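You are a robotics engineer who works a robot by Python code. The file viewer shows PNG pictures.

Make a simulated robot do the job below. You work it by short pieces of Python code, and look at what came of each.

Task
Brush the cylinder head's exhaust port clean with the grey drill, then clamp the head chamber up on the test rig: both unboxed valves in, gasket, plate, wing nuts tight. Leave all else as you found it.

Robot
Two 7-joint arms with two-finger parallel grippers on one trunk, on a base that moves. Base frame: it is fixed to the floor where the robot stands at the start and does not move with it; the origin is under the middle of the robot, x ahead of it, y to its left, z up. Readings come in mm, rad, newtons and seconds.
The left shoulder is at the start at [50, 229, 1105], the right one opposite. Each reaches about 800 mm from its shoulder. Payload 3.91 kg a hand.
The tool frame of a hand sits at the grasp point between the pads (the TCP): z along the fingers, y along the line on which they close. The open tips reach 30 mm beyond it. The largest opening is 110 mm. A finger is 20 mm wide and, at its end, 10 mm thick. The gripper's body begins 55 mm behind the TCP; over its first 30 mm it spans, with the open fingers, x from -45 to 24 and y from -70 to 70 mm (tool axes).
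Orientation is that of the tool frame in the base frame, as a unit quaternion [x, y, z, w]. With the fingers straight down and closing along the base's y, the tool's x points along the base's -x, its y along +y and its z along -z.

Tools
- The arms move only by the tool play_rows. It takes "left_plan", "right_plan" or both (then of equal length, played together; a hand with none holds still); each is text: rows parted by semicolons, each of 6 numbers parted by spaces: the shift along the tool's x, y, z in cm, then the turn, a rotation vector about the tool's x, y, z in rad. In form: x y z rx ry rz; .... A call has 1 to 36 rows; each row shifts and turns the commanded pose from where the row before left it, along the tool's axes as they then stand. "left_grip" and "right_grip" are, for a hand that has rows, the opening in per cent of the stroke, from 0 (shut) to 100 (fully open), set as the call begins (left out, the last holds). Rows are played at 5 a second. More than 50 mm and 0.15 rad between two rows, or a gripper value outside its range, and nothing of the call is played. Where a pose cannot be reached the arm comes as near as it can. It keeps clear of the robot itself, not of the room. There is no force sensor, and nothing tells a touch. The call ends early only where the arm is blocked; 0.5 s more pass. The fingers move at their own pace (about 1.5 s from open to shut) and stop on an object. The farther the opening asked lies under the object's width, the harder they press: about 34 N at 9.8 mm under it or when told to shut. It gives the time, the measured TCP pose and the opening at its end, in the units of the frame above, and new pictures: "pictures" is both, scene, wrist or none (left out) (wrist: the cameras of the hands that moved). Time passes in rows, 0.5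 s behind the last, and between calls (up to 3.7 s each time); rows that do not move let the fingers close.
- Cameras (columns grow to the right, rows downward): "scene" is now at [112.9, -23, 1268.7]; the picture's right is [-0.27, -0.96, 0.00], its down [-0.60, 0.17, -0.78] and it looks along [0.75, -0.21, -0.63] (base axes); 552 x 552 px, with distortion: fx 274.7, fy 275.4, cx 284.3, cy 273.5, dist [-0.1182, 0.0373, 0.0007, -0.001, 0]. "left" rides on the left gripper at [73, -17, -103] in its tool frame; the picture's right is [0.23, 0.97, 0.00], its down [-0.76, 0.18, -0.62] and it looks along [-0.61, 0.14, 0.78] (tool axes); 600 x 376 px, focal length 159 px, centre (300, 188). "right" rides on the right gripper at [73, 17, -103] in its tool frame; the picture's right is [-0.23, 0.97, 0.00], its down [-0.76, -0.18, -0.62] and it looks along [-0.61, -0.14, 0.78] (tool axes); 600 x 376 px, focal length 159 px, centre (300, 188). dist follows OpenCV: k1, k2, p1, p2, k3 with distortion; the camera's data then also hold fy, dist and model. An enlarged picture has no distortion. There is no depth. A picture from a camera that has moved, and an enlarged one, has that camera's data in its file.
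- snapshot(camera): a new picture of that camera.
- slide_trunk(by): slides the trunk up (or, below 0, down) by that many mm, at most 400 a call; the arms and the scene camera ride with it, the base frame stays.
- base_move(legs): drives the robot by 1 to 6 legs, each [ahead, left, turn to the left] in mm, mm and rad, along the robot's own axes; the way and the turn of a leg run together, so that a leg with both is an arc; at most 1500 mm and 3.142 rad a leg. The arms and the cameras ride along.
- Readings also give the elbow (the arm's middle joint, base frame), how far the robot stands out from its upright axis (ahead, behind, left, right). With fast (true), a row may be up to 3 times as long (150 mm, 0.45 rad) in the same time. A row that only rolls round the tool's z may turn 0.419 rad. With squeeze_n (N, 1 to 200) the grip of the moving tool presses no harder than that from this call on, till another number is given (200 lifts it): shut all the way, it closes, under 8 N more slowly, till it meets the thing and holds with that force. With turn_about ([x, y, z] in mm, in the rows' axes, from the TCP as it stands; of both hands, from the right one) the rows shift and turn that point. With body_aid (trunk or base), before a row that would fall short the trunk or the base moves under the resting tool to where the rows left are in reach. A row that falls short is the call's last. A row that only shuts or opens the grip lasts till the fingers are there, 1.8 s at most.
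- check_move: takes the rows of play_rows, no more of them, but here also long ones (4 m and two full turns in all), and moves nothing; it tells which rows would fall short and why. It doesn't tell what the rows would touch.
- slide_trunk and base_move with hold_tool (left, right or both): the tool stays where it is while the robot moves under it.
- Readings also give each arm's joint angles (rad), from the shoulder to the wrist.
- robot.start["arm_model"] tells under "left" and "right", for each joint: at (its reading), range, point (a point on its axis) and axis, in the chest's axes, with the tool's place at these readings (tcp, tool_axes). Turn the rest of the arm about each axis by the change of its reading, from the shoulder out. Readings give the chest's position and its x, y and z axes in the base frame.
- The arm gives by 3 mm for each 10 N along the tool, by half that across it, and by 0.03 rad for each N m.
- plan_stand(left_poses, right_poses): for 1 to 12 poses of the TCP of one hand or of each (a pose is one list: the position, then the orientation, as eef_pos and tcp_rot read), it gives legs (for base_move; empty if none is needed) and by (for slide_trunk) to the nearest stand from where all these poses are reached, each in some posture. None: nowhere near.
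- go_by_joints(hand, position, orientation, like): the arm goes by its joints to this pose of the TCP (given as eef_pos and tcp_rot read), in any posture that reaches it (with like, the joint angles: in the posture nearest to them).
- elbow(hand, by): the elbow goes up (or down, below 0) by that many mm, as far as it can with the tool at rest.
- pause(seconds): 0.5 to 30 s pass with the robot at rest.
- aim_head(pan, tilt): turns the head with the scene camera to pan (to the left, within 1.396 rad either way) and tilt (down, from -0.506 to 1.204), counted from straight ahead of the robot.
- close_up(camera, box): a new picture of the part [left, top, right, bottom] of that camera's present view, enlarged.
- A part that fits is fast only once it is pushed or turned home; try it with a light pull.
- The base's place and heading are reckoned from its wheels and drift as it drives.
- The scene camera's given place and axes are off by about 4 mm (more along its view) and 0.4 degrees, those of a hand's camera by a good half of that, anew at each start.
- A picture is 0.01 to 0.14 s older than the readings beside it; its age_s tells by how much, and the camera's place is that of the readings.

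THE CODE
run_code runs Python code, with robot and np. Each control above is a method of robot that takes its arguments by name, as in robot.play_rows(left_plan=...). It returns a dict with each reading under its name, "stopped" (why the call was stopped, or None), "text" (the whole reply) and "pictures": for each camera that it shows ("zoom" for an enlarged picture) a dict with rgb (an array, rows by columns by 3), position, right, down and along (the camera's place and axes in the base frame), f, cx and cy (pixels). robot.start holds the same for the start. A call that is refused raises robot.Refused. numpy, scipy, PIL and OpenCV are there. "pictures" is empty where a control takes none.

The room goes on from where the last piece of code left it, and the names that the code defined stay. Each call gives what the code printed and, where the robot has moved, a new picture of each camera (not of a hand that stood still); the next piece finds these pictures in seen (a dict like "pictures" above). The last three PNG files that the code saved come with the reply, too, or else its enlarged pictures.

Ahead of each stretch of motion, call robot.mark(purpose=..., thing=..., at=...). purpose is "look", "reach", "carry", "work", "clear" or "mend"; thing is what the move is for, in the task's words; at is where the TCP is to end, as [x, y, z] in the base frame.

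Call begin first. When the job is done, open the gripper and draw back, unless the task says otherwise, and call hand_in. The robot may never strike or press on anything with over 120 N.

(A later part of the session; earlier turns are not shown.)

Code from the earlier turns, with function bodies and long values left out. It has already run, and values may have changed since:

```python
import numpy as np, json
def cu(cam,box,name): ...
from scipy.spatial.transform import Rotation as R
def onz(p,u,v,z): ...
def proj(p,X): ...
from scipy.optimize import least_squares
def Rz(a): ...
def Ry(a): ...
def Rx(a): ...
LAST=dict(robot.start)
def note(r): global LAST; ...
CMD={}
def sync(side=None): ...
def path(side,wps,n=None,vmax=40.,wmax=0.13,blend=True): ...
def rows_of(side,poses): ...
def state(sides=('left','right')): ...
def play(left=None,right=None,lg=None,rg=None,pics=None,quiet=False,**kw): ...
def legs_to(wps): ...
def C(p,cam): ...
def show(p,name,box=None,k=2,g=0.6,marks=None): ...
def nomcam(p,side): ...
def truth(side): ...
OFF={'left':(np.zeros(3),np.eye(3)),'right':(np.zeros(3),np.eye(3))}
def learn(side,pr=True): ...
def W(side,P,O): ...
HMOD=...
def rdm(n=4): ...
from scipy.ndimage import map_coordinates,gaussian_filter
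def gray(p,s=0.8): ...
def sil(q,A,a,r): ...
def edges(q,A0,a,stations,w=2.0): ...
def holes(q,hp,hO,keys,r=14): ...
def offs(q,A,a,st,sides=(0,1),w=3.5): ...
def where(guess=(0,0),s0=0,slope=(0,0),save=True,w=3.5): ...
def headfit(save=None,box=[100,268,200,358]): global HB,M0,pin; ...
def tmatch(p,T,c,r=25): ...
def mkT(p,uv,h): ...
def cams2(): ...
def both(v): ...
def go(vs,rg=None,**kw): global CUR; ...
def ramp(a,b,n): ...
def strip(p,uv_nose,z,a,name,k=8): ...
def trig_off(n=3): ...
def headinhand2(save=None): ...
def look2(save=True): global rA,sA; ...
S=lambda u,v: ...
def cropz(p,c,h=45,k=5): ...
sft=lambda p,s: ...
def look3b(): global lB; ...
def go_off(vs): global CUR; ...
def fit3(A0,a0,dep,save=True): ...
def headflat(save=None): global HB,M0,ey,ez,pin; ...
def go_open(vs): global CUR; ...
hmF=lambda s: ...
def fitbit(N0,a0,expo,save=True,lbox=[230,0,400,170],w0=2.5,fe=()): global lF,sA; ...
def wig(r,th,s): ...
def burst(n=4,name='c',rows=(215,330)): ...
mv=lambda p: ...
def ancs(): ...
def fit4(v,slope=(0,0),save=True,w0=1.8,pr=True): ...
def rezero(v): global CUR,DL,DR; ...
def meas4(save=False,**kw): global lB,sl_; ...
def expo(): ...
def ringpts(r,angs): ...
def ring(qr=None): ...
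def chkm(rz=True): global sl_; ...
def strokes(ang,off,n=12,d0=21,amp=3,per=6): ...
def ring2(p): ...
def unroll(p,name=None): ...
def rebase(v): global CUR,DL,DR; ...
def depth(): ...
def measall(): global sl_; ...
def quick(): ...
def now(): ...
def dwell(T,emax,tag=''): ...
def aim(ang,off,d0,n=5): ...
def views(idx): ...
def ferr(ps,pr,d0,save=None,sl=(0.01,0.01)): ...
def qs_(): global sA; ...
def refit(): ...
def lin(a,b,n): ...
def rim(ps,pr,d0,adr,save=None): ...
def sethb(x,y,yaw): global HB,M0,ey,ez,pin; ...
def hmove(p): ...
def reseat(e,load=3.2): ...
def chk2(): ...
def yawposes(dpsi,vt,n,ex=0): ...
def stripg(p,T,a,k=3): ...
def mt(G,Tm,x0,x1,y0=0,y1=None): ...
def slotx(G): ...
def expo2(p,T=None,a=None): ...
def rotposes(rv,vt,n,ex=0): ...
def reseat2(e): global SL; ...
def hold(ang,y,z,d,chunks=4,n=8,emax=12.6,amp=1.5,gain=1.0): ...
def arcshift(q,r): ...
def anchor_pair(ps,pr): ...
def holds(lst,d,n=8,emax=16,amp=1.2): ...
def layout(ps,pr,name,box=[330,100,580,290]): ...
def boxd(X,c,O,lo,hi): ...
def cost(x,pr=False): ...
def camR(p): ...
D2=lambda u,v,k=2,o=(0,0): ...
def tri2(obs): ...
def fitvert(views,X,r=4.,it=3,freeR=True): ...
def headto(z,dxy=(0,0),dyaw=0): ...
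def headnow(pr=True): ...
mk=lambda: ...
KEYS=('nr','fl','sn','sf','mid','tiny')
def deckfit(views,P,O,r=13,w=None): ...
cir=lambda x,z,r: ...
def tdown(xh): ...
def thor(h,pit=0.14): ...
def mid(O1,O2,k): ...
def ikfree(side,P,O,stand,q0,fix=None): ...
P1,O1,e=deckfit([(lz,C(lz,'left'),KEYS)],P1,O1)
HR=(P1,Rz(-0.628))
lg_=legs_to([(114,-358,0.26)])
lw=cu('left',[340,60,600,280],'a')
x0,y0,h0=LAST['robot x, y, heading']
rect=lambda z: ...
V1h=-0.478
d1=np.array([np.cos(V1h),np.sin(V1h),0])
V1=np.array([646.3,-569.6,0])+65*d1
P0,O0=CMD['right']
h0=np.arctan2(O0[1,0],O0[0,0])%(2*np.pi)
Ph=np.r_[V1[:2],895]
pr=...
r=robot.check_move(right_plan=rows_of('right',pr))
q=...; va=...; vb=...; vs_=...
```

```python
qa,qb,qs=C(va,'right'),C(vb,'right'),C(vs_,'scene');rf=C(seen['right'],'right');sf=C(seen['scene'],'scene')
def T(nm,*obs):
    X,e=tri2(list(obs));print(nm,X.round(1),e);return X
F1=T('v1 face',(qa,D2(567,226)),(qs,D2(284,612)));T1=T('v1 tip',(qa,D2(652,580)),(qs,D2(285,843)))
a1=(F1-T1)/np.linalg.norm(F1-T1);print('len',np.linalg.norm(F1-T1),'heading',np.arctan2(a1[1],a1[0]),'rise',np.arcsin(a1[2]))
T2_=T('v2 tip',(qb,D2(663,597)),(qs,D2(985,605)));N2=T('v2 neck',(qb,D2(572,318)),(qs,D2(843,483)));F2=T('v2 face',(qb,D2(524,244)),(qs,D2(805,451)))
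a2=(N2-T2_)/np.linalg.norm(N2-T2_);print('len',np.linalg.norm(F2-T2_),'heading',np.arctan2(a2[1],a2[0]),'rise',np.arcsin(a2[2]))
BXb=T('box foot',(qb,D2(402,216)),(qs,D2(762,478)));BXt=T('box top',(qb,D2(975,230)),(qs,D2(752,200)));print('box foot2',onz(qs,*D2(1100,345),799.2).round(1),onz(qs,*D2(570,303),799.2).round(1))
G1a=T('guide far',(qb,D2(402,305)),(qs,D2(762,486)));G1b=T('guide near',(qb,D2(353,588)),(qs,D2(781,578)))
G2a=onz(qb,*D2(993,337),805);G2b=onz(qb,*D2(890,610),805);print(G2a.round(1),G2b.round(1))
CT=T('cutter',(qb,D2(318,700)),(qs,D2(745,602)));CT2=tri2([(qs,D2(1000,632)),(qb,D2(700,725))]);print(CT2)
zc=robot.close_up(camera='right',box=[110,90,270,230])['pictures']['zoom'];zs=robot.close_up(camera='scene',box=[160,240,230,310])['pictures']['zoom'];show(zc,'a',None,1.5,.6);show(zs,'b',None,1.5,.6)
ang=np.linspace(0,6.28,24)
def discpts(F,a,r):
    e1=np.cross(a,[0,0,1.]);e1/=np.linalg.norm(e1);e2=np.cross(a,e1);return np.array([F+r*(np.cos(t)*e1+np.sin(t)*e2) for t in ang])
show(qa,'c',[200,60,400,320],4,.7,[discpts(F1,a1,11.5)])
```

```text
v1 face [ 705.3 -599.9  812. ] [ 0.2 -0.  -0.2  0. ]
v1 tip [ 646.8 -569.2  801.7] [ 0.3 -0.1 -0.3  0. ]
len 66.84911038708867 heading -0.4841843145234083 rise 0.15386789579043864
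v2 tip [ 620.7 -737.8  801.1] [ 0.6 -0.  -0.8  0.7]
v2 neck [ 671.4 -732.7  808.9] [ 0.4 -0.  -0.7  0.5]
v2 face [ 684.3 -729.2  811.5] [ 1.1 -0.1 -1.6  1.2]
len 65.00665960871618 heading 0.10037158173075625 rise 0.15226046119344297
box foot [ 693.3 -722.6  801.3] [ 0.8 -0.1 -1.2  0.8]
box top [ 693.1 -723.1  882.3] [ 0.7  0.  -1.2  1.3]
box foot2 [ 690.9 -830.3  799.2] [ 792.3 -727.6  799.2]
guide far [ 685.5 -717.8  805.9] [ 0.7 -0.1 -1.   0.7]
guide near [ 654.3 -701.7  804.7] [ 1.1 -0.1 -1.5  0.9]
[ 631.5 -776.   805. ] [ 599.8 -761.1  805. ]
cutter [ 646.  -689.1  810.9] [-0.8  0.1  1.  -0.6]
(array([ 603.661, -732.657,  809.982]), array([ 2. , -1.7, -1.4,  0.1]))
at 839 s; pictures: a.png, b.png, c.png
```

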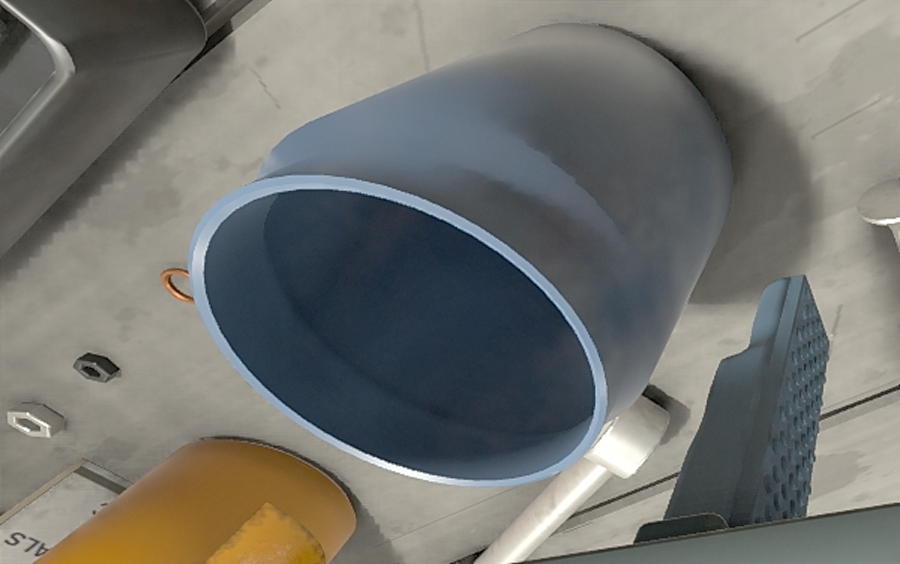

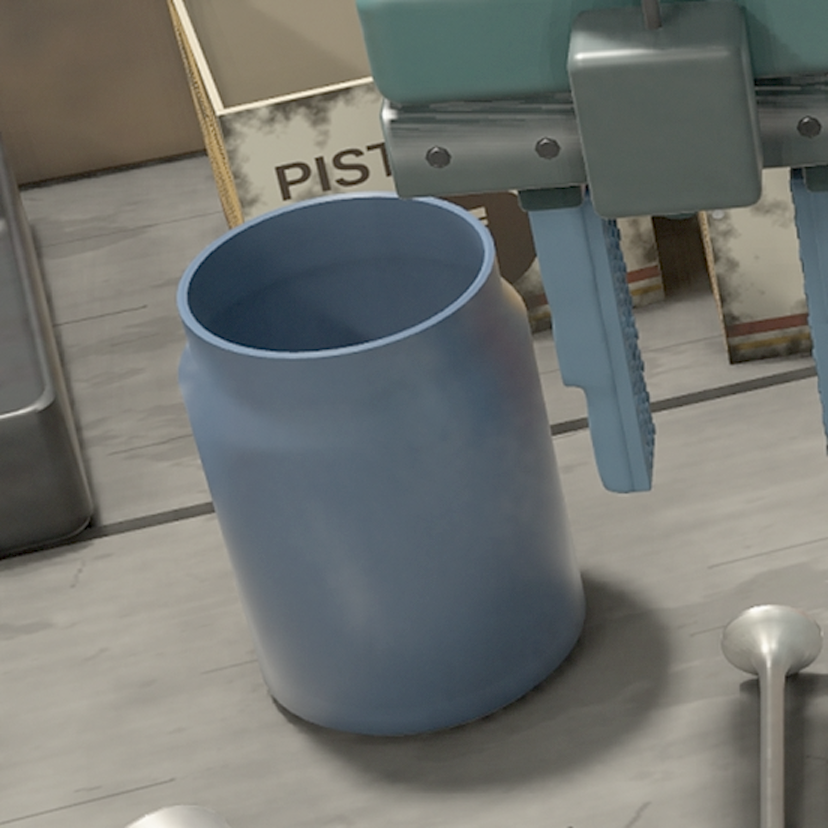

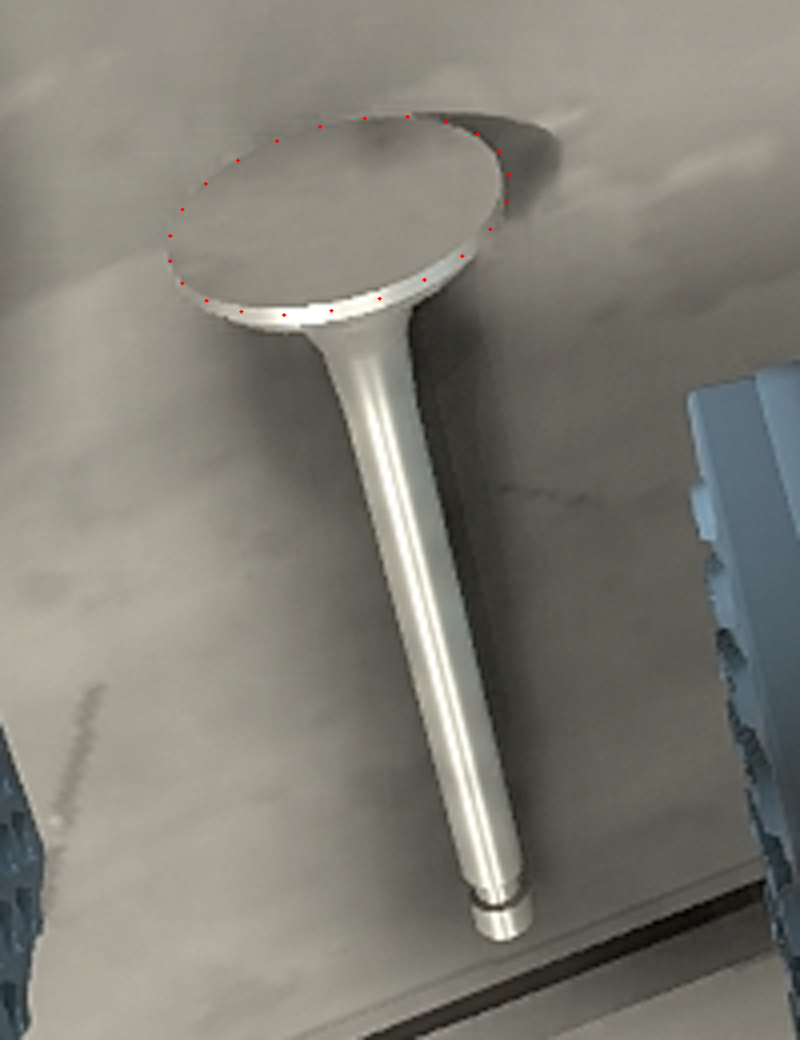

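```python
qc,qs2=C(zc,'right'),C(zs,'scene')
obsr=[D2(*p,1.5) for p in ((190,265),(300,175),(450,205),(606,400),(490,486),(330,440),(215,335))];obss=[D2(*p,1.5) for p in ((177,298),(290,358),(420,330),(496,255),(360,192),(230,228))]
def f(x):
    return [np.hypot(*(onz(q,*u,x[2])[:2]-x[:2]))-x[3] for q,us in ((qc,obsr),(qs2,obss)) for u in us]
s_=least_squares(f,[750,-530,895,30]);CUP=s_.x;print(CUP.round(1),np.round(s_.fun,1))
O1=tdown(-0.484);print('cup in tool frame',((np.r_[CUP[:3]]-[705.3,-599.9,833])@O1).round(1))
print('base edge',onz(qs2,*D2(583,625,1.5),799.2).round(1),((onz(qs2,*D2(583,625,1.5),799.2)-[705.3,-599.9,833])@O1).round(1))
```

```text
[ 766.  -540.6  903.3   32.7] [-0.8 -0.8  0.3 -0.1 -0.  -0.8 -1.1  0.9  0.4 -0.2  0.1  0.4  1.6]
cup in tool frame [ 26.2 -80.7 -70.3]
base edge [ 750.4 -572.   799.2] [ 26.9 -45.7  33.8]
at 839 s; pictures: none, as the robot has not moved
```

```python
zh=robot.close_up(camera='scene',box=[182,215,252,285])['pictures']['zoom'];show(zh,'a',None,2,.6)
zf=robot.close_up(camera='right',box=[150,130,470,290])['pictures']['zoom'];show(zf,'b',None,2,.5)
Pt,Ot=truth('right');q=C(zh,'scene');q2=C(zf,'right')
mk=[np.array([Pt+Ot@[x,y,-55] for y in (-60,-50,-40,40,50,60)]) for x in (-24,24)]+[np.array([Pt+Ot@[x,y,30] for x in (-10,10) for y in (-18.6,18.6,-28.6,28.6)])]
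show(q,'a',None,2,.6,mk);show(q2,'b',None,2,.5,mk)
```

```text
at 839 s; pictures: a.png, b.png
```

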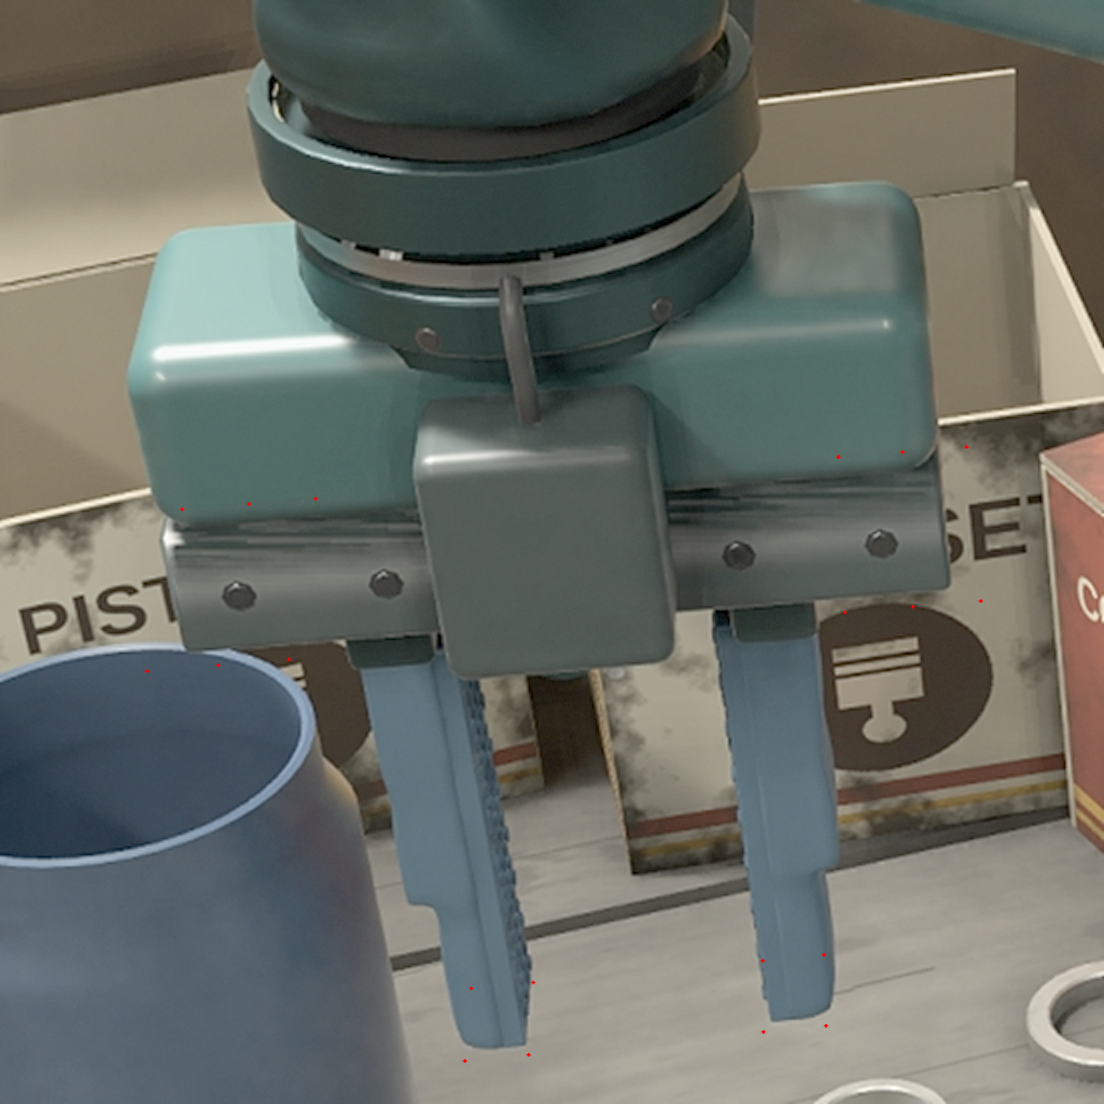

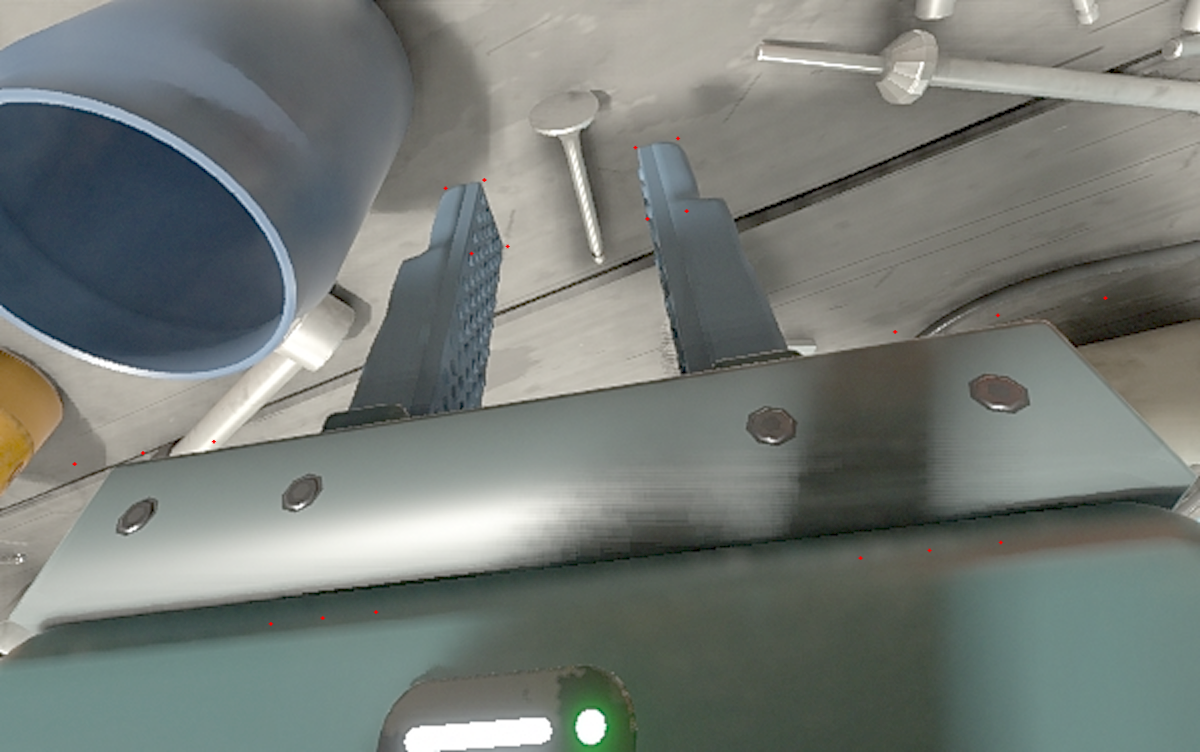

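```python
Rm=np.array([704.9,-599.7,811.3]);Og=tdown(-0.484)@Rx(0.16)@Ry(0.04);print(Og.round(2));Pg=Rm-Og@[4.,0,22.2]
rail=np.array([Pg+Og@[x,-56,z] for x in np.linspace(-24,23,12) for z in (-55,-65,-75)]);print('rail gap to cup axis',np.hypot(*(rail[:,:2]-CUP[:2]).T).min().round(1),rail[:,2].min().round(1))
print('lowest tip',min((Pg+Og@[x,y,29])[2] for x in (-10,10) for y in (-24,24)).round(1))
pr=path('right',[W('right',Pg+[0,0,35],Og),W('right',Pg+[0,0,8],Og),W('right',Pg+[0,0,1],Og)],n=8)
play(right=pr,rg=28.5);learn('right')
va=cu('right',[245,100,375,182],'a');q=C(va,'right');show(q,'a',None,2,.7,[discpts(F1,a1,11.5),np.array([T1])])
zh=robot.close_up(camera='scene',box=[185,250,245,310])['pictures']['zoom'];show(zh,'b',None,2,.6)
```

```text
[[ 0.88 -0.46  0.11]
 [-0.47 -0.87  0.12]
 [ 0.04 -0.16 -0.99]]
rail gap to cup axis 39.3 895.3
lowest tip 800.2
right pos [ 700.2 -601.1  836.3] dP [ 0.6 -0.1  0.9] dR [ 0.002  0.    -0.   ] w 31.3 q [ 1.32  0.74 -1.38  1.08  1.46 -1.35 -2.22]
right true [ 699.65 -600.61  836.45] cmd-true [-0.04 -0.43 -1.07] [-0.001  0.002 -0.002]
at 841 s; pictures: scene, right, a.png, b.png
```

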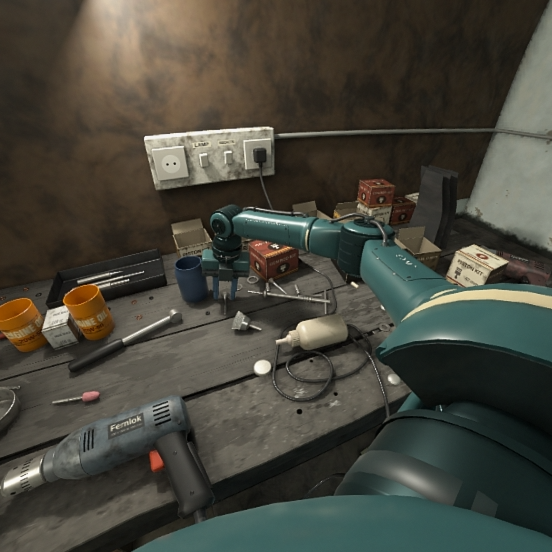

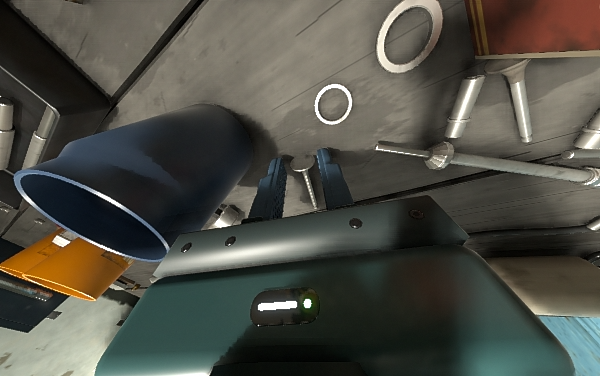

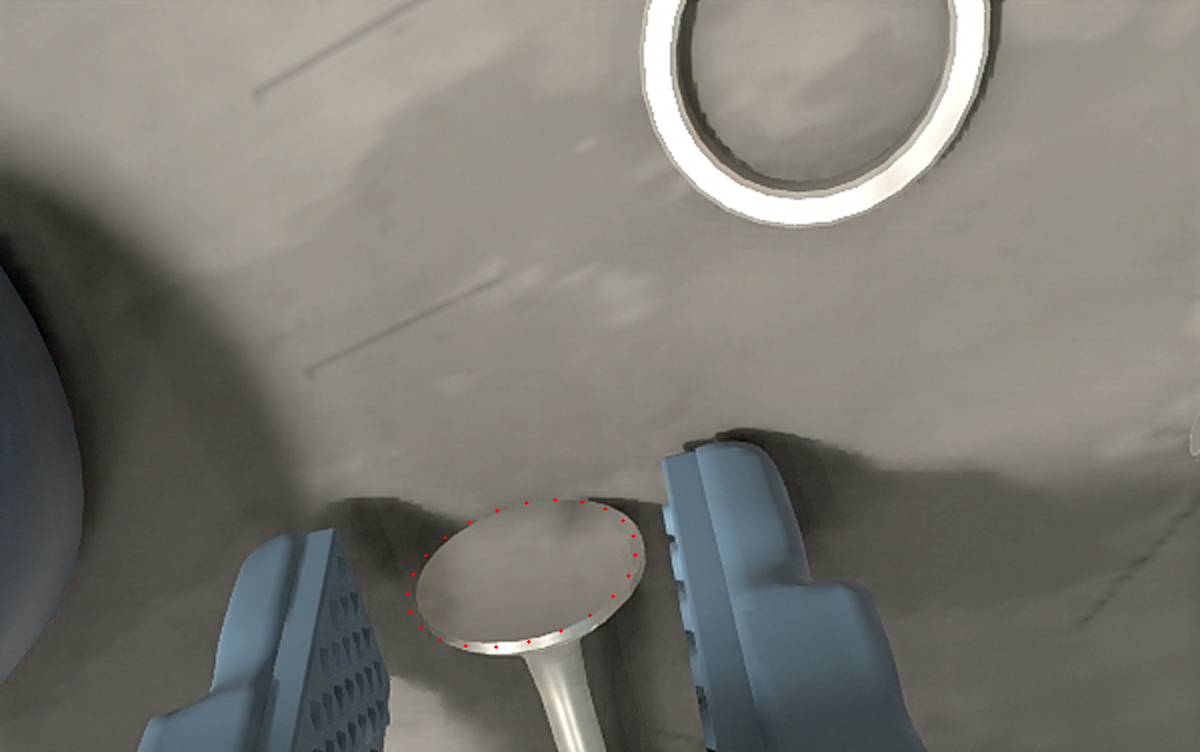

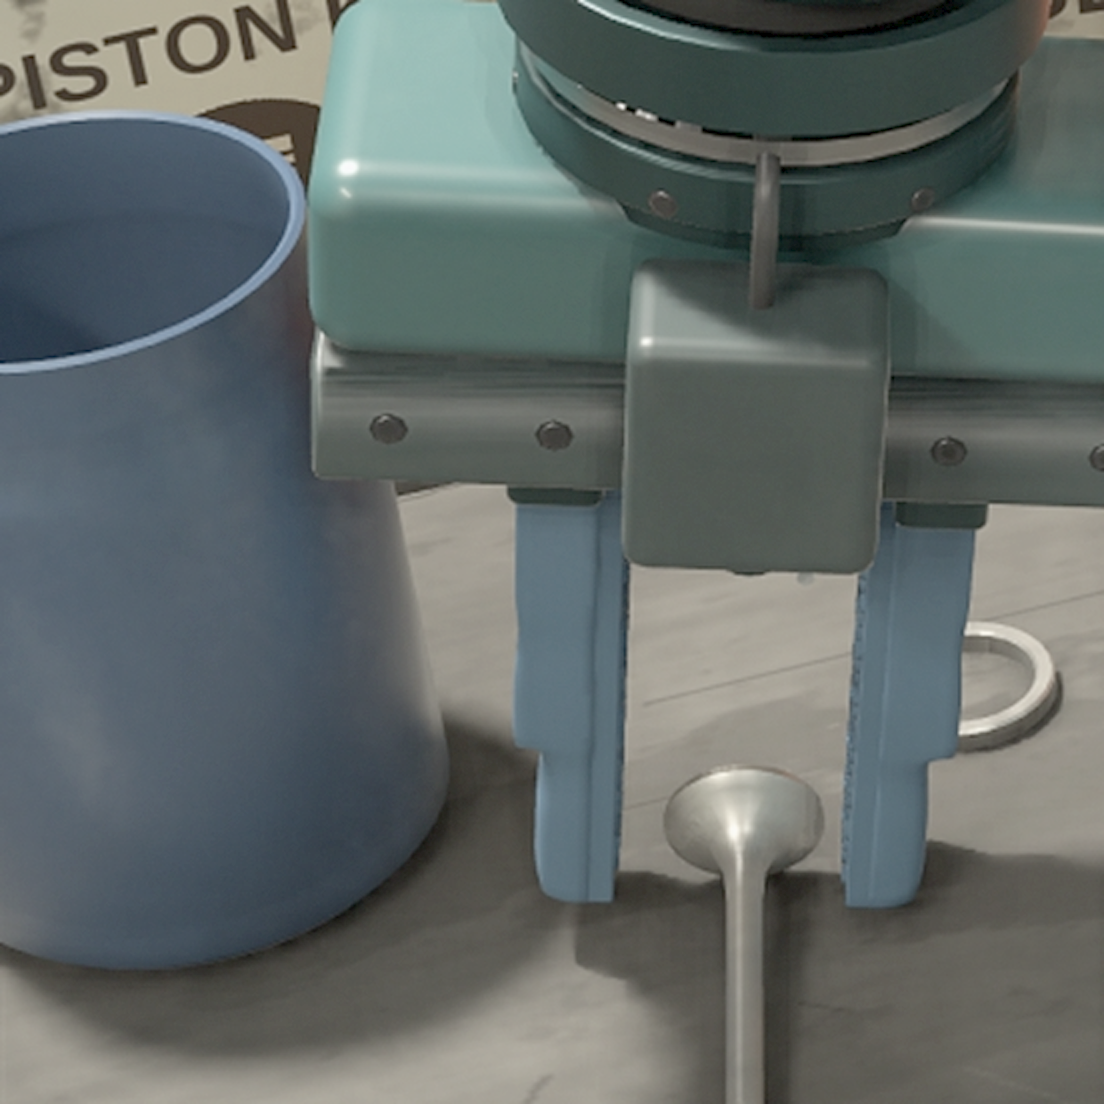

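```python
vb2=cu('right',[430,40,590,170],'c')
play(right=[W('right',Pg+0.9*Og[:,1]+[0,0,.6],Og)],quiet=True)
play(right=[CMD['right']],rg=0,squeeze_n=16);print(truth('right')[0].round(1))
va=cu('right',[255,140,355,215],'a');show(va,'a',None,2,.6)
```

```text
right pos [ 698.4 -602.6  834. ] dP [-0.1 -0.9  1.6] dR [0.003 0.001 0.001] w 21.8 q [ 1.32  0.74 -1.38  1.08  1.47 -1.35 -2.22]
[ 699.7 -601.3  834.1]
at 843 s; pictures: scene, right, c.png, a.png
```

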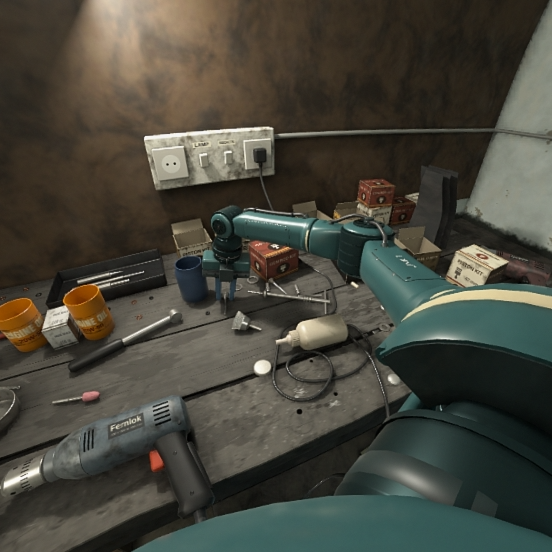

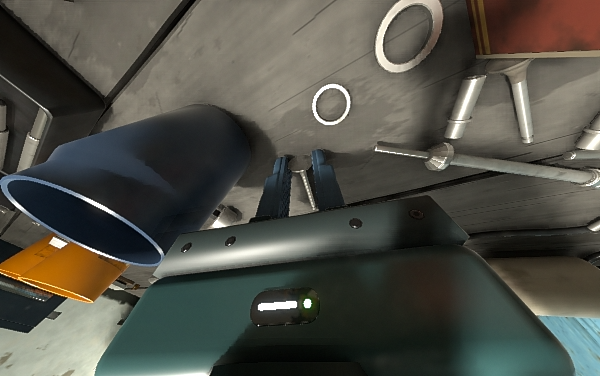

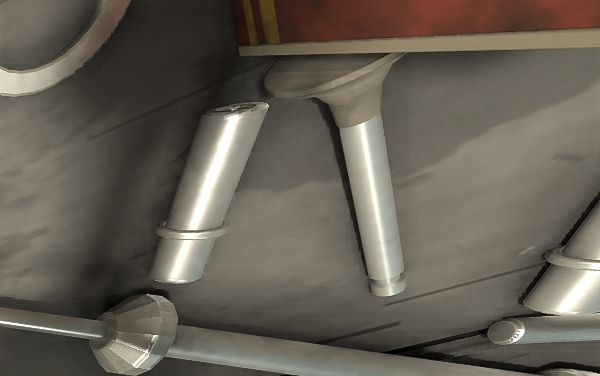

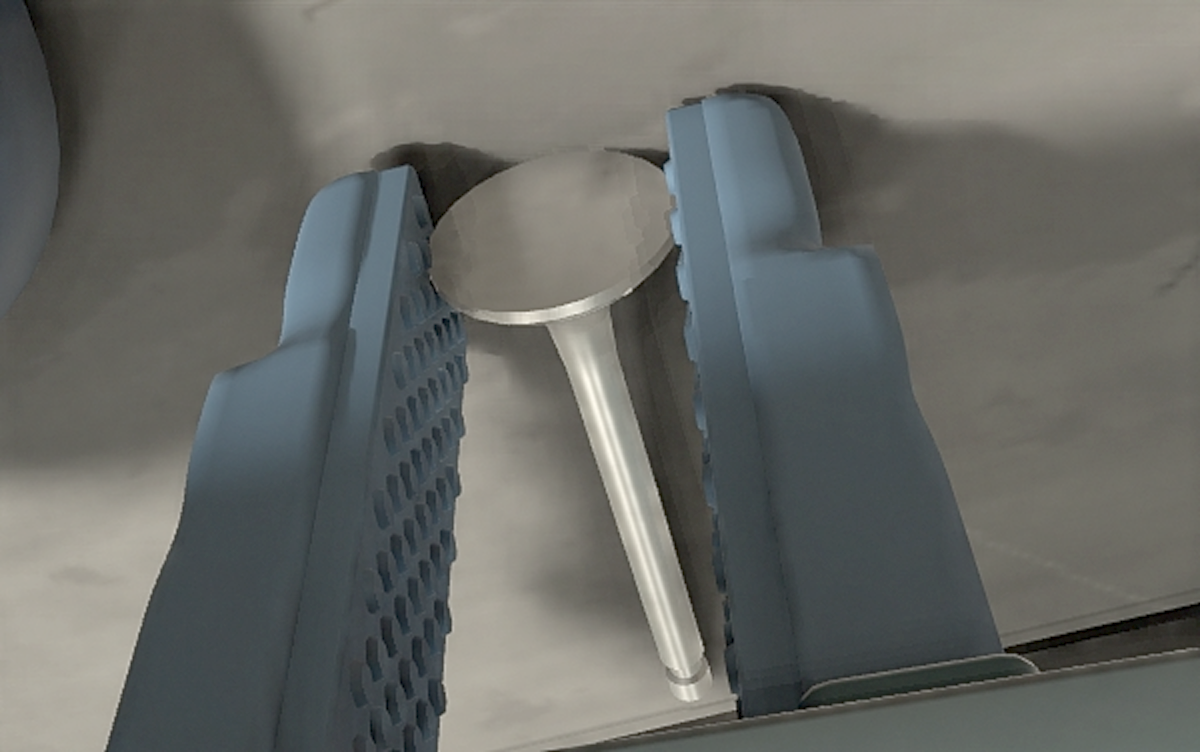

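```python
def fitvalve(z,F,a,Lv,Rv,tipuv=None,save=None,rs=2.5,ss=range(20,58,3),disc=True):
    """valve in the tool frame from one hand picture: face circle, stem outline, tip"""
    q=C(nomcam(z,'right'),'right');g=gray(q,.7);F=np.array(F,float);a=np.array(a,float)/np.linalg.norm(a);F0=F.copy();a0=a.copy()
    for it in range(3):
        ob=edges(q,F,-a,[(s,'s',rs) for s in ss],2.0 if it==0 else .8)
        e1=np.cross(a,[0,0,1.]);e1/=np.linalg.norm(e1);e2=np.cross(a,e1);rim_=[]
        if disc:
          for t in np.radians(np.r_[-140:-39:10,40:141:10]):
            X=F+Rv*(np.cos(t)*e1+np.sin(t)*e2);u=proj(q,X);n=proj(q,F+(Rv+1)*(np.cos(t)*e1+np.sin(t)*e2))-u;sc=np.linalg.norm(n);n/=sc
            ts=np.arange(-(1.5 if it==0 else .7)*sc,(1.5 if it==0 else .7)*sc,.25);pr=map_coordinates(g,[u[1]+ts*n[1],u[0]+ts*n[0]],order=1,mode='nearest');d=np.gradient(pr)
            near=(X-F)@(np.array(q['position'])-F)>0;i=np.argmax(d if near else np.abs(d));rim_.append((t,u+ts[i]*n,n,sc,1. if near else .3))
        def un(x):
            aa=a+(x[3]*e1+x[4]*e2)/60;return F+x[:3],aa/np.linalg.norm(aa)
        def f(x):
            Fx,ax=un(x);f1=np.cross(ax,[0,0,1.]);f1/=np.linalg.norm(f1);f2=np.cross(ax,f1)
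            r=[((proj(q,sil(q,Fx-s*ax,-ax,rs)[sg])-u)@n)/sc for s,key,sg,u,n,sc,d in ob]
            r+=[w*((proj(q,Fx+Rv*(np.cos(t)*f1+np.sin(t)*f2))-u)@n)/sc for t,u,n,sc,w in rim_]
            if tipuv is not None: r+=list((proj(q,Fx-Lv*ax)-tipuv)/3.)
            return np.r_[r,.15*(Fx-F0),2*(ax-a0)]
        s_=least_squares(f,np.zeros(5),loss='cauchy',f_scale=.3);F,a=un(s_.x)
    print('face',F.round(2),'axis',a.round(3),'tip',(F-Lv*a).round(2),'res %.2f'%np.median(np.abs(s_.fun)))
    if save: show(q,save,None,2,.6,[discpts(F,a,Rv),np.array([F-Lv*a]),np.array([o[3] for o in ob])])
    return F,a
Pt,Ot=truth('right');VF=Ot.T@(F1-Pt);VF[1]=0;VA=Ot.T@a1;print(VF.round(2),VA.round(3));LV=66.8
VF,VA=fitvalve(va,VF,VA,LV,11.4,D2(690,690),'a')
def valvepose(tip,h):
    O=thor(h,0.11);v=O@VA;rv=np.cross(v,[0,0,1.]);O=R.from_rotvec(rv/np.linalg.norm(rv)*np.arccos(v[2])).as_matrix()@O
    return np.array(tip,float)-O@(VF-LV*VA),O
GI=HR[0]+HR[1]@[-12.4,0,0];HI=0.93
Pv,Ov=valvepose(GI+[0,0,10],HI);print(Pv.round(1),Ov.round(2))
P0,O0=CMD['right'];Ou=O0
pr=path('right',[(P0-45*O0[:,2],O0),(np.array([670,-570,935.]),mid(O0,Ov,.08)),(np.array([610,-330,985.]),mid(O0,Ov,.5)),(Pv+[-20,-70,22],mid(O0,Ov,.93)),(Pv,Ov)],vmax=42,wmax=.135);print(len(pr))
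print(robot.check_move(right_plan=rows_of('right',pr))['text'])
```

```text
[ 3.51  0.   22.55] [ 0.993 -0.028 -0.116]
face [ 4.96  0.1  21.73] axis [ 0.995 -0.02  -0.096] tip [-61.52   1.42  28.17] res 0.04
[531.5  24.2 967.6] [[ 0.07  0.8   0.59]
 [ 0.07 -0.6   0.8 ]
 [ 1.   -0.02 -0.1 ]]
20
every row is in reach
at 843 s; pictures: scene, a.png
```

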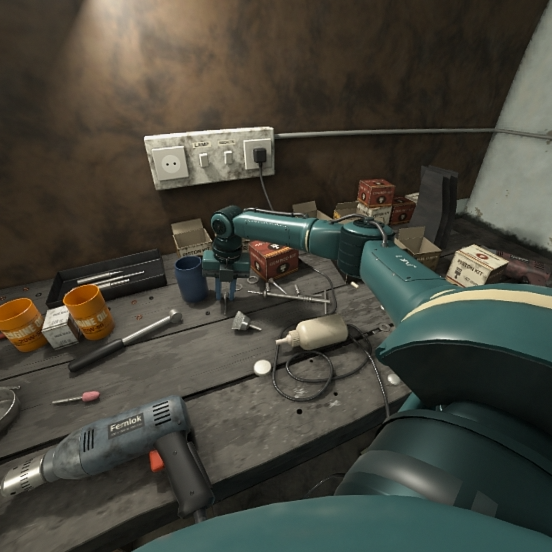

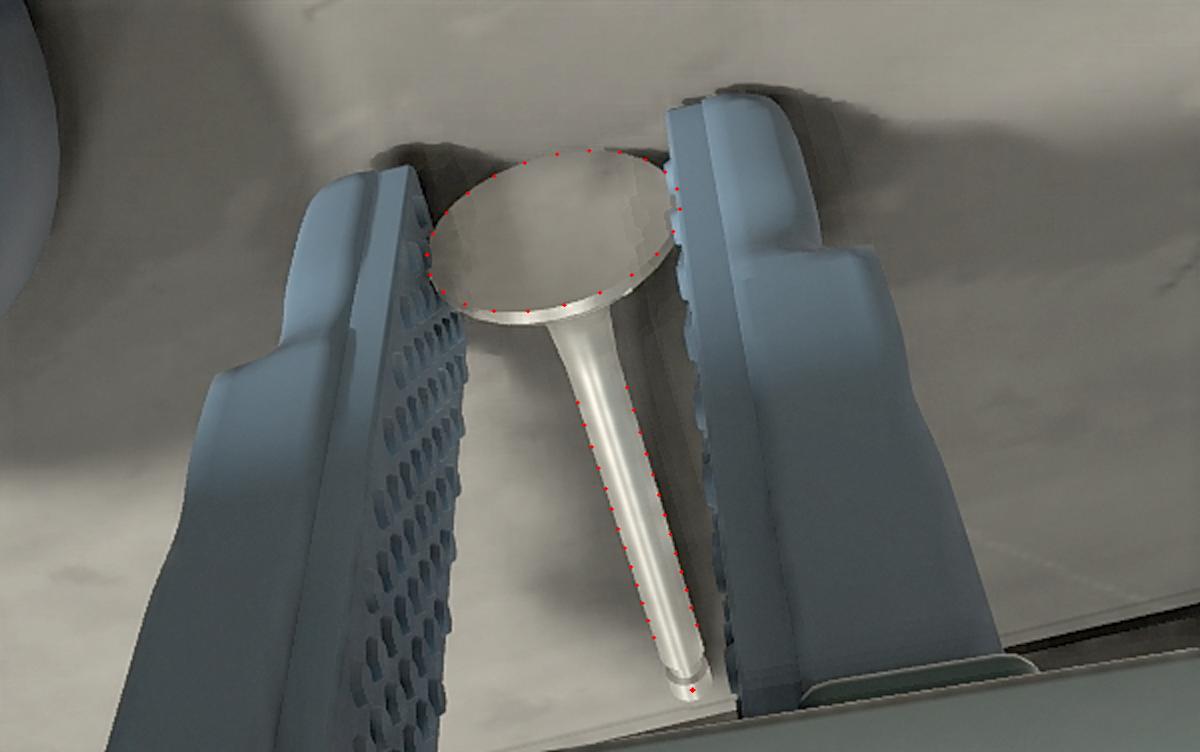

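```python
import inspect
robot.mark(purpose='carry',thing='intake valve',at=[float(x) for x in Pv])
r=play(left=[CMD['left']],right=pr,lg=20,pics='both')
zr=cu('right',[240,110,380,250],'v1r')
zl=cu('left',[245,0,385,140],'v1l')
```

```text
left pos [ 512.6   74.5 1006.1] dP [ 0.1  0.  -0.2] dR [ 0.002 -0.001 -0.003] w 22.1 q [ 1.56  1.04 -1.25  1.53 -1.59  1.87 -0.24]
right pos [532.8  24.3 968.3] dP [1.3 0.1 0.7] dR [ 0.001 -0.001  0.003] w 21.8 q [ 1.27 -0.3  -1.62  1.17 -0.22 -0.66 -1.54]
at 848 s; pictures: scene, right, left, v1r.png, v1l.png
```

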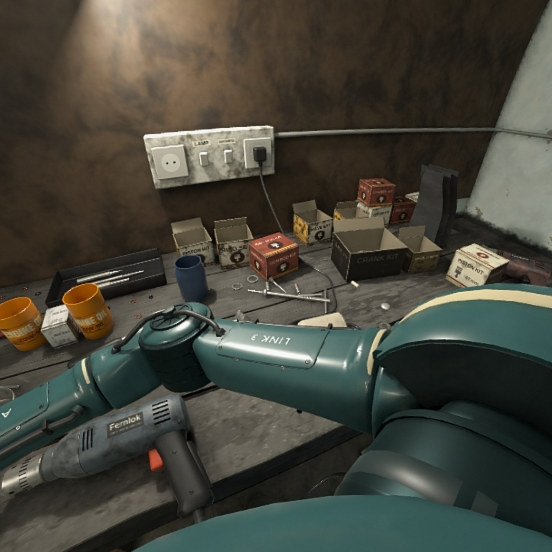

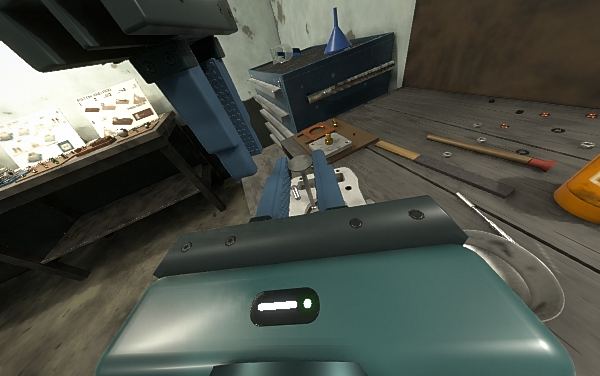

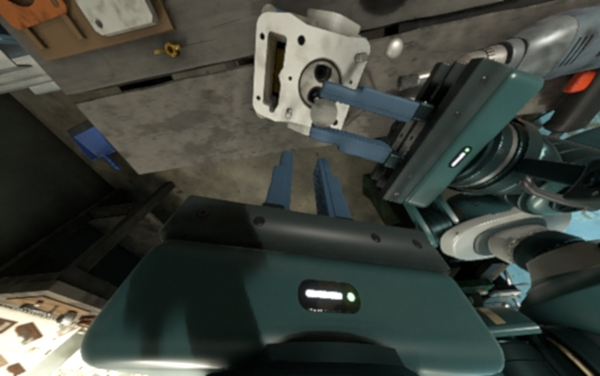

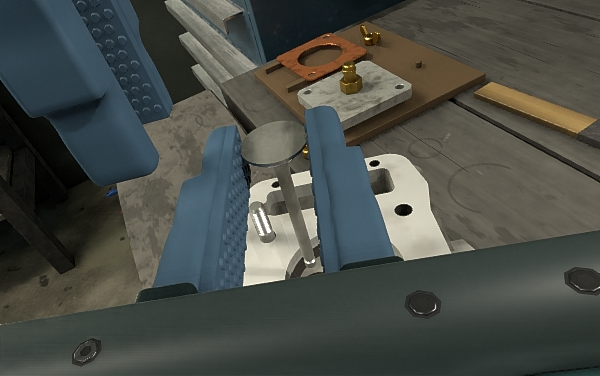

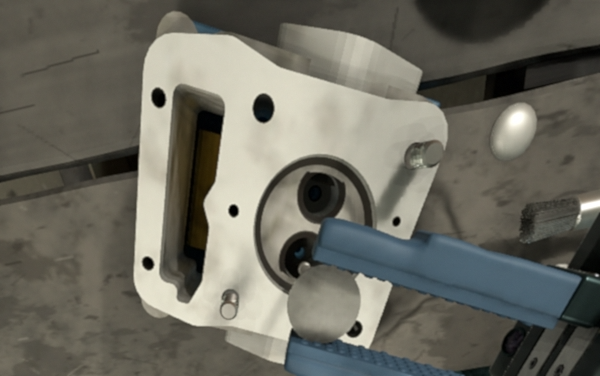

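```python
print(KEYS,HMOD)
F_,A_=fitvalve(zr,VF,VA,LV,11.7,None,'fv')
zl2=cu('left',[290,65,350,125],'v1l2')
zr2=cu('right',[275,145,345,215],'v1r2')
```

```text
('nr', 'fl', 'sn', 'sf', 'mid', 'tiny') {'nr': (-34, -31, 0), 'nl': (-34, 31, 0), 'fr': (34, -31, 0), 'fl': (34, 31, 0), 'sn': (-28, 70, 0), 'sf': (28, 70, 0), 'mid': (0, 36, 0), 'tiny': (12, -33, 0)}
face [ 4.12 -0.11 22.71] axis [ 0.99  -0.014 -0.143] tip [-61.98   0.85  32.24] res 0.07
at 848 s; pictures: fv.png, v1l2.png, v1r2.png
```

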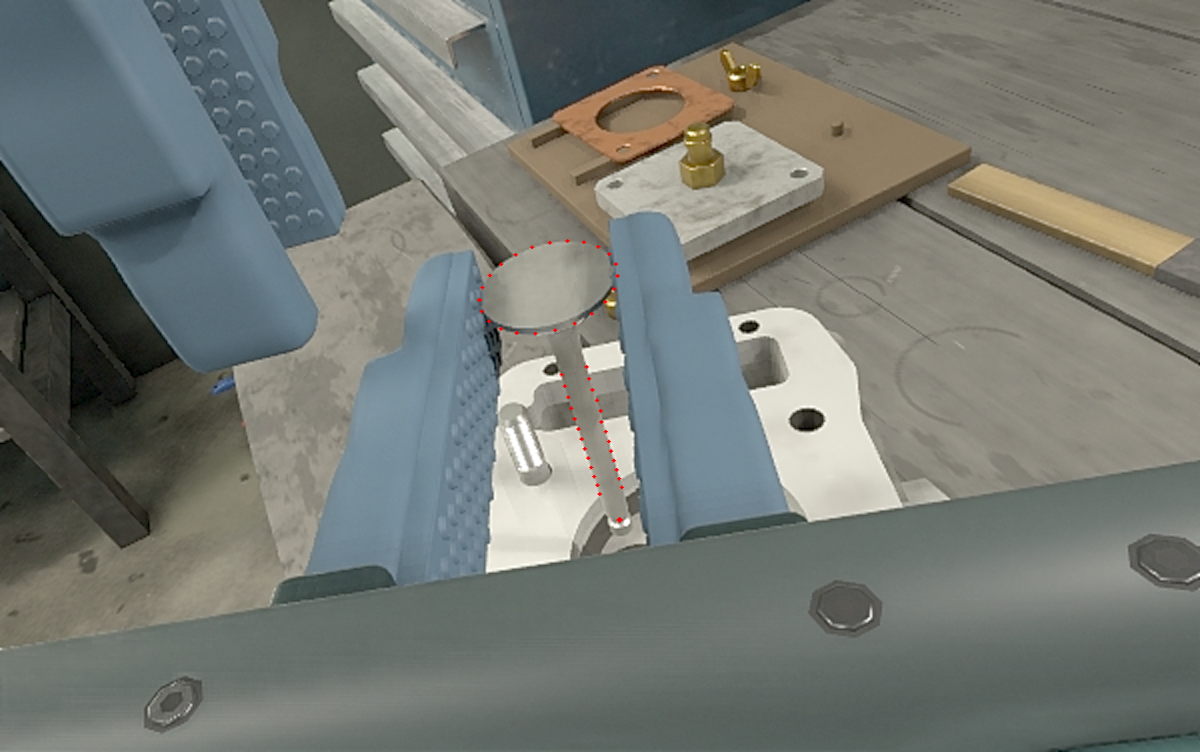

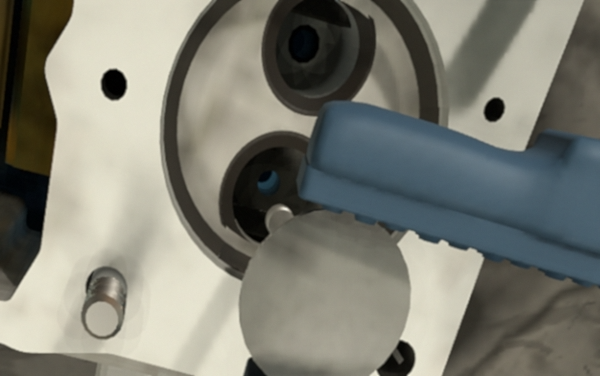

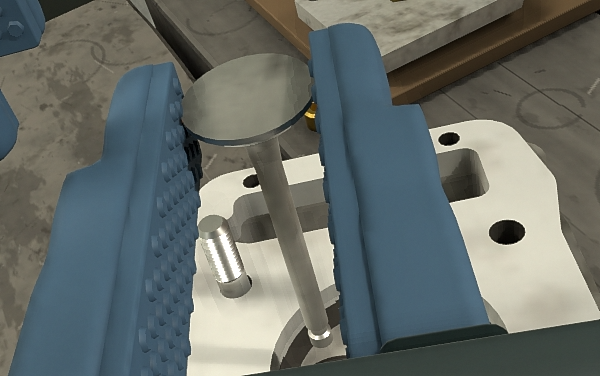

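```python
ql=C(zl,'left');ql2=C(zl2,'left');qr2=C(zr2,'right')
Pd,Od,e=deckfit([(zl,ql,('nr','fl','sn','sf','mid','tiny'))],*HR,w=np.array([0,0,3,300,300,0.]))
print(Pd,R.from_matrix(Od).as_rotvec(),e)
gi=Pd+Od@np.array([-12.4,0,0]);ge=Pd+Od@np.array([13.1,0,0]);print(gi,ge)
print('mouth',onz(ql2,268,181,856.7),onz(ql2,304,43,856.7))
Pt,Ot=truth('right');print(Pt,Pt+Ot@VF,Pt+Ot@(VF-LV*VA),Pt+Ot@F_,Pt+Ot@(F_-LV*A_))
show(ql2,'a',None,2,.6,[discpts(Pt+Ot@VF,Ot@VA,11.7),np.array([Pt+Ot@(VF-LV*VA)]),np.array([gi+[0,0,-37]]),np.array([ge+[0,0,-37]])])
show(qr2,'b',None,2,.6,[discpts(Pt+Ot@VF,Ot@VA,11.7),np.array([Pt+Ot@(VF-LV*VA)])])
```

```text
[554.89   34.442 893.768] [-0.     0.    -0.628] 0.3032003887233517
[544.854  41.725 893.771] [565.491  26.747 893.764]
mouth [545.217  41.728 856.7  ] [565.801  26.383 856.7  ]
[532.441  24.459 966.5  ] [545.746  42.111 969.367] [545.805  42.188 902.567] [546.091  42.967 968.452] [547.721  45.756 901.73 ]
at 848 s; pictures: a.png, b.png
```

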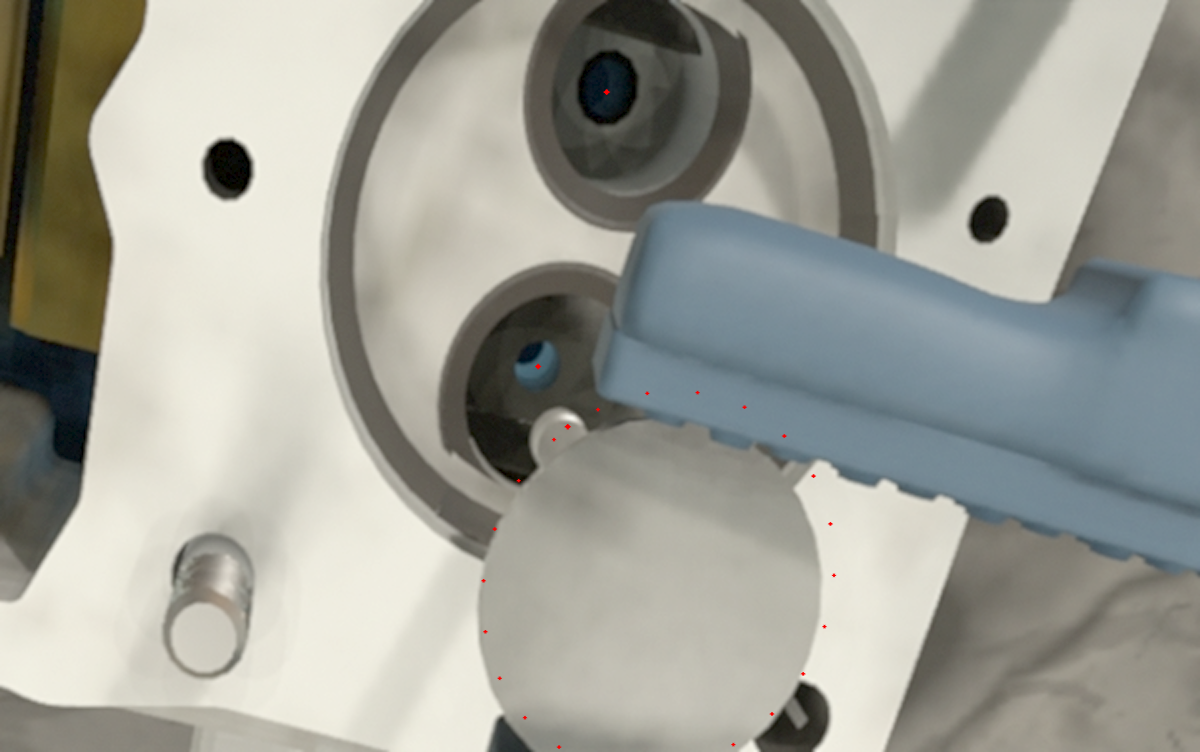

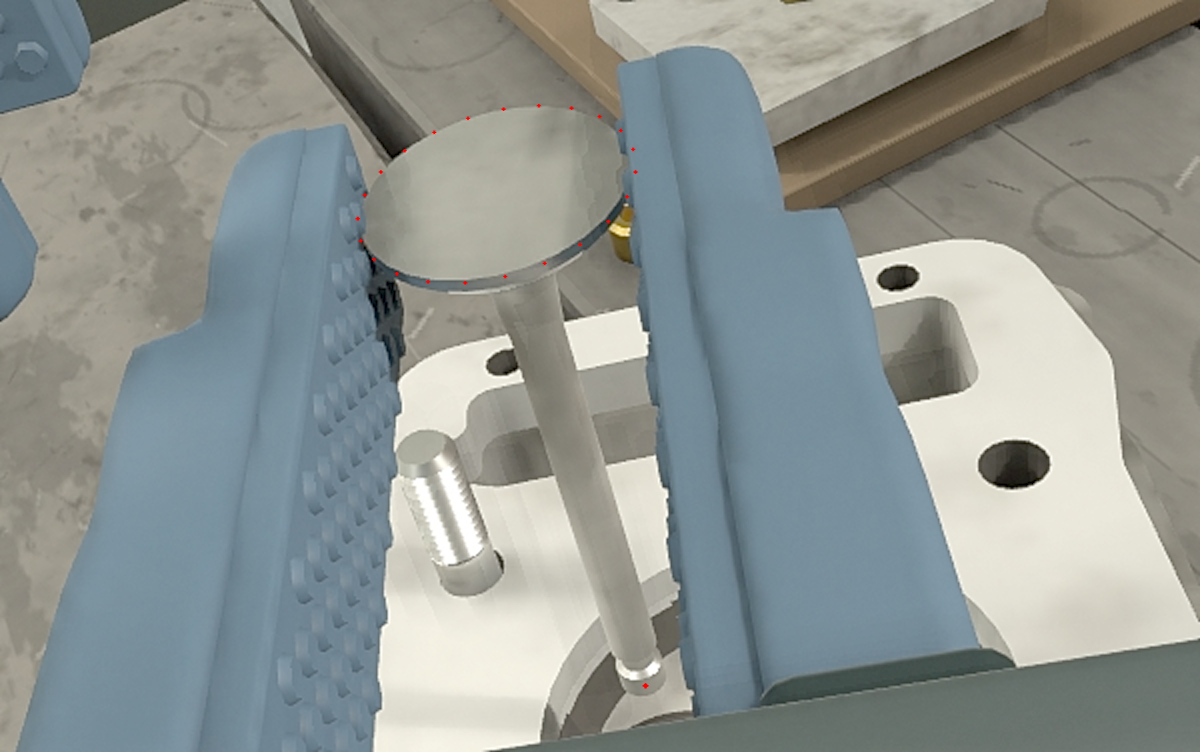

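```python
def circfit(q,X,Rr,angs,rng=2.5,a=(0,0,1.),sign=0,freeR=True):
    g=gray(q,.8);X=np.array(X,float);a=np.array(a,float);e1=np.cross([0,1.,0],a);e1/=np.linalg.norm(e1);e2=np.cross(a,e1)
    for it in range(3):
        ob=[]
        for t in np.radians(angs):
            d=np.cos(t)*e1+np.sin(t)*e2;u=proj(q,X+Rr*d);n=proj(q,X+(Rr+1)*d)-u;sc=np.linalg.norm(n);n/=sc;rr=rng if it==0 else min(rng,.8)
            if not(3<u[0]<q['rgb'].shape[1]-4 and 3<u[1]<q['rgb'].shape[0]-4): continue
            ts=np.arange(-rr*sc,rr*sc,.25);p_=map_coordinates(g,[u[1]+ts*n[1],u[0]+ts*n[0]],order=1,mode='nearest');dd=np.gradient(p_)
            i=np.argmax(np.abs(dd) if sign==0 else sign*dd);ob.append((d,u+ts[i]*n,n,sc))
        f=lambda x:np.array([((proj(q,X+x[0]*e1+x[1]*e2+(Rr+x[2])*d)-u)@n)/sc for d,u,n,sc in ob]+[x[2]*(0.01 if freeR else 30)])
        s=least_squares(f,np.zeros(3),loss='cauchy',f_scale=.15);X=X+s.x[0]*e1+s.x[1]*e2;Rr+=s.x[2]
    return X,Rr,np.median(np.abs(s.fun)),np.array([o[1] for o in ob])
Fw=Pt+Ot@VF
X,Rr,e,pts=circfit(ql,onz(ql2,325,304,969),11.4,np.arange(0,360,10),1.2);print(X,Rr,e)
print('tip',onz(ql2,279,219,904),onz(ql2,279,219,902))
Xt,res=tri2([(ql2,(279,218)),(qr2,(321,339))]);print(Xt,res)
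Xf,res=tri2([(ql,proj(ql,X)),(qr2,(247.5,97))]);print(Xf,res)
print(Ot.T@(Xt-Pt),Ot.T@(Xf-Pt))
show(ql,'a',[240,220,400,376],5,.6,[pts])
```

```text
[544.812  43.144 969.   ] 11.504833988494475 0.07788744784931942
tip [545.415  43.32  904.   ] [545.065  43.263 902.   ]
[545.649  43.057 903.081] [ 0.1 -0.4 -0.5  0.1]
[545.219  42.842 968.8  ] [ 0.2 -0.6 -0.8  0.1]
[-60.965   0.764  28.724] [ 4.4   -0.743 22.059]
at 848 s; pictures: a.png
```

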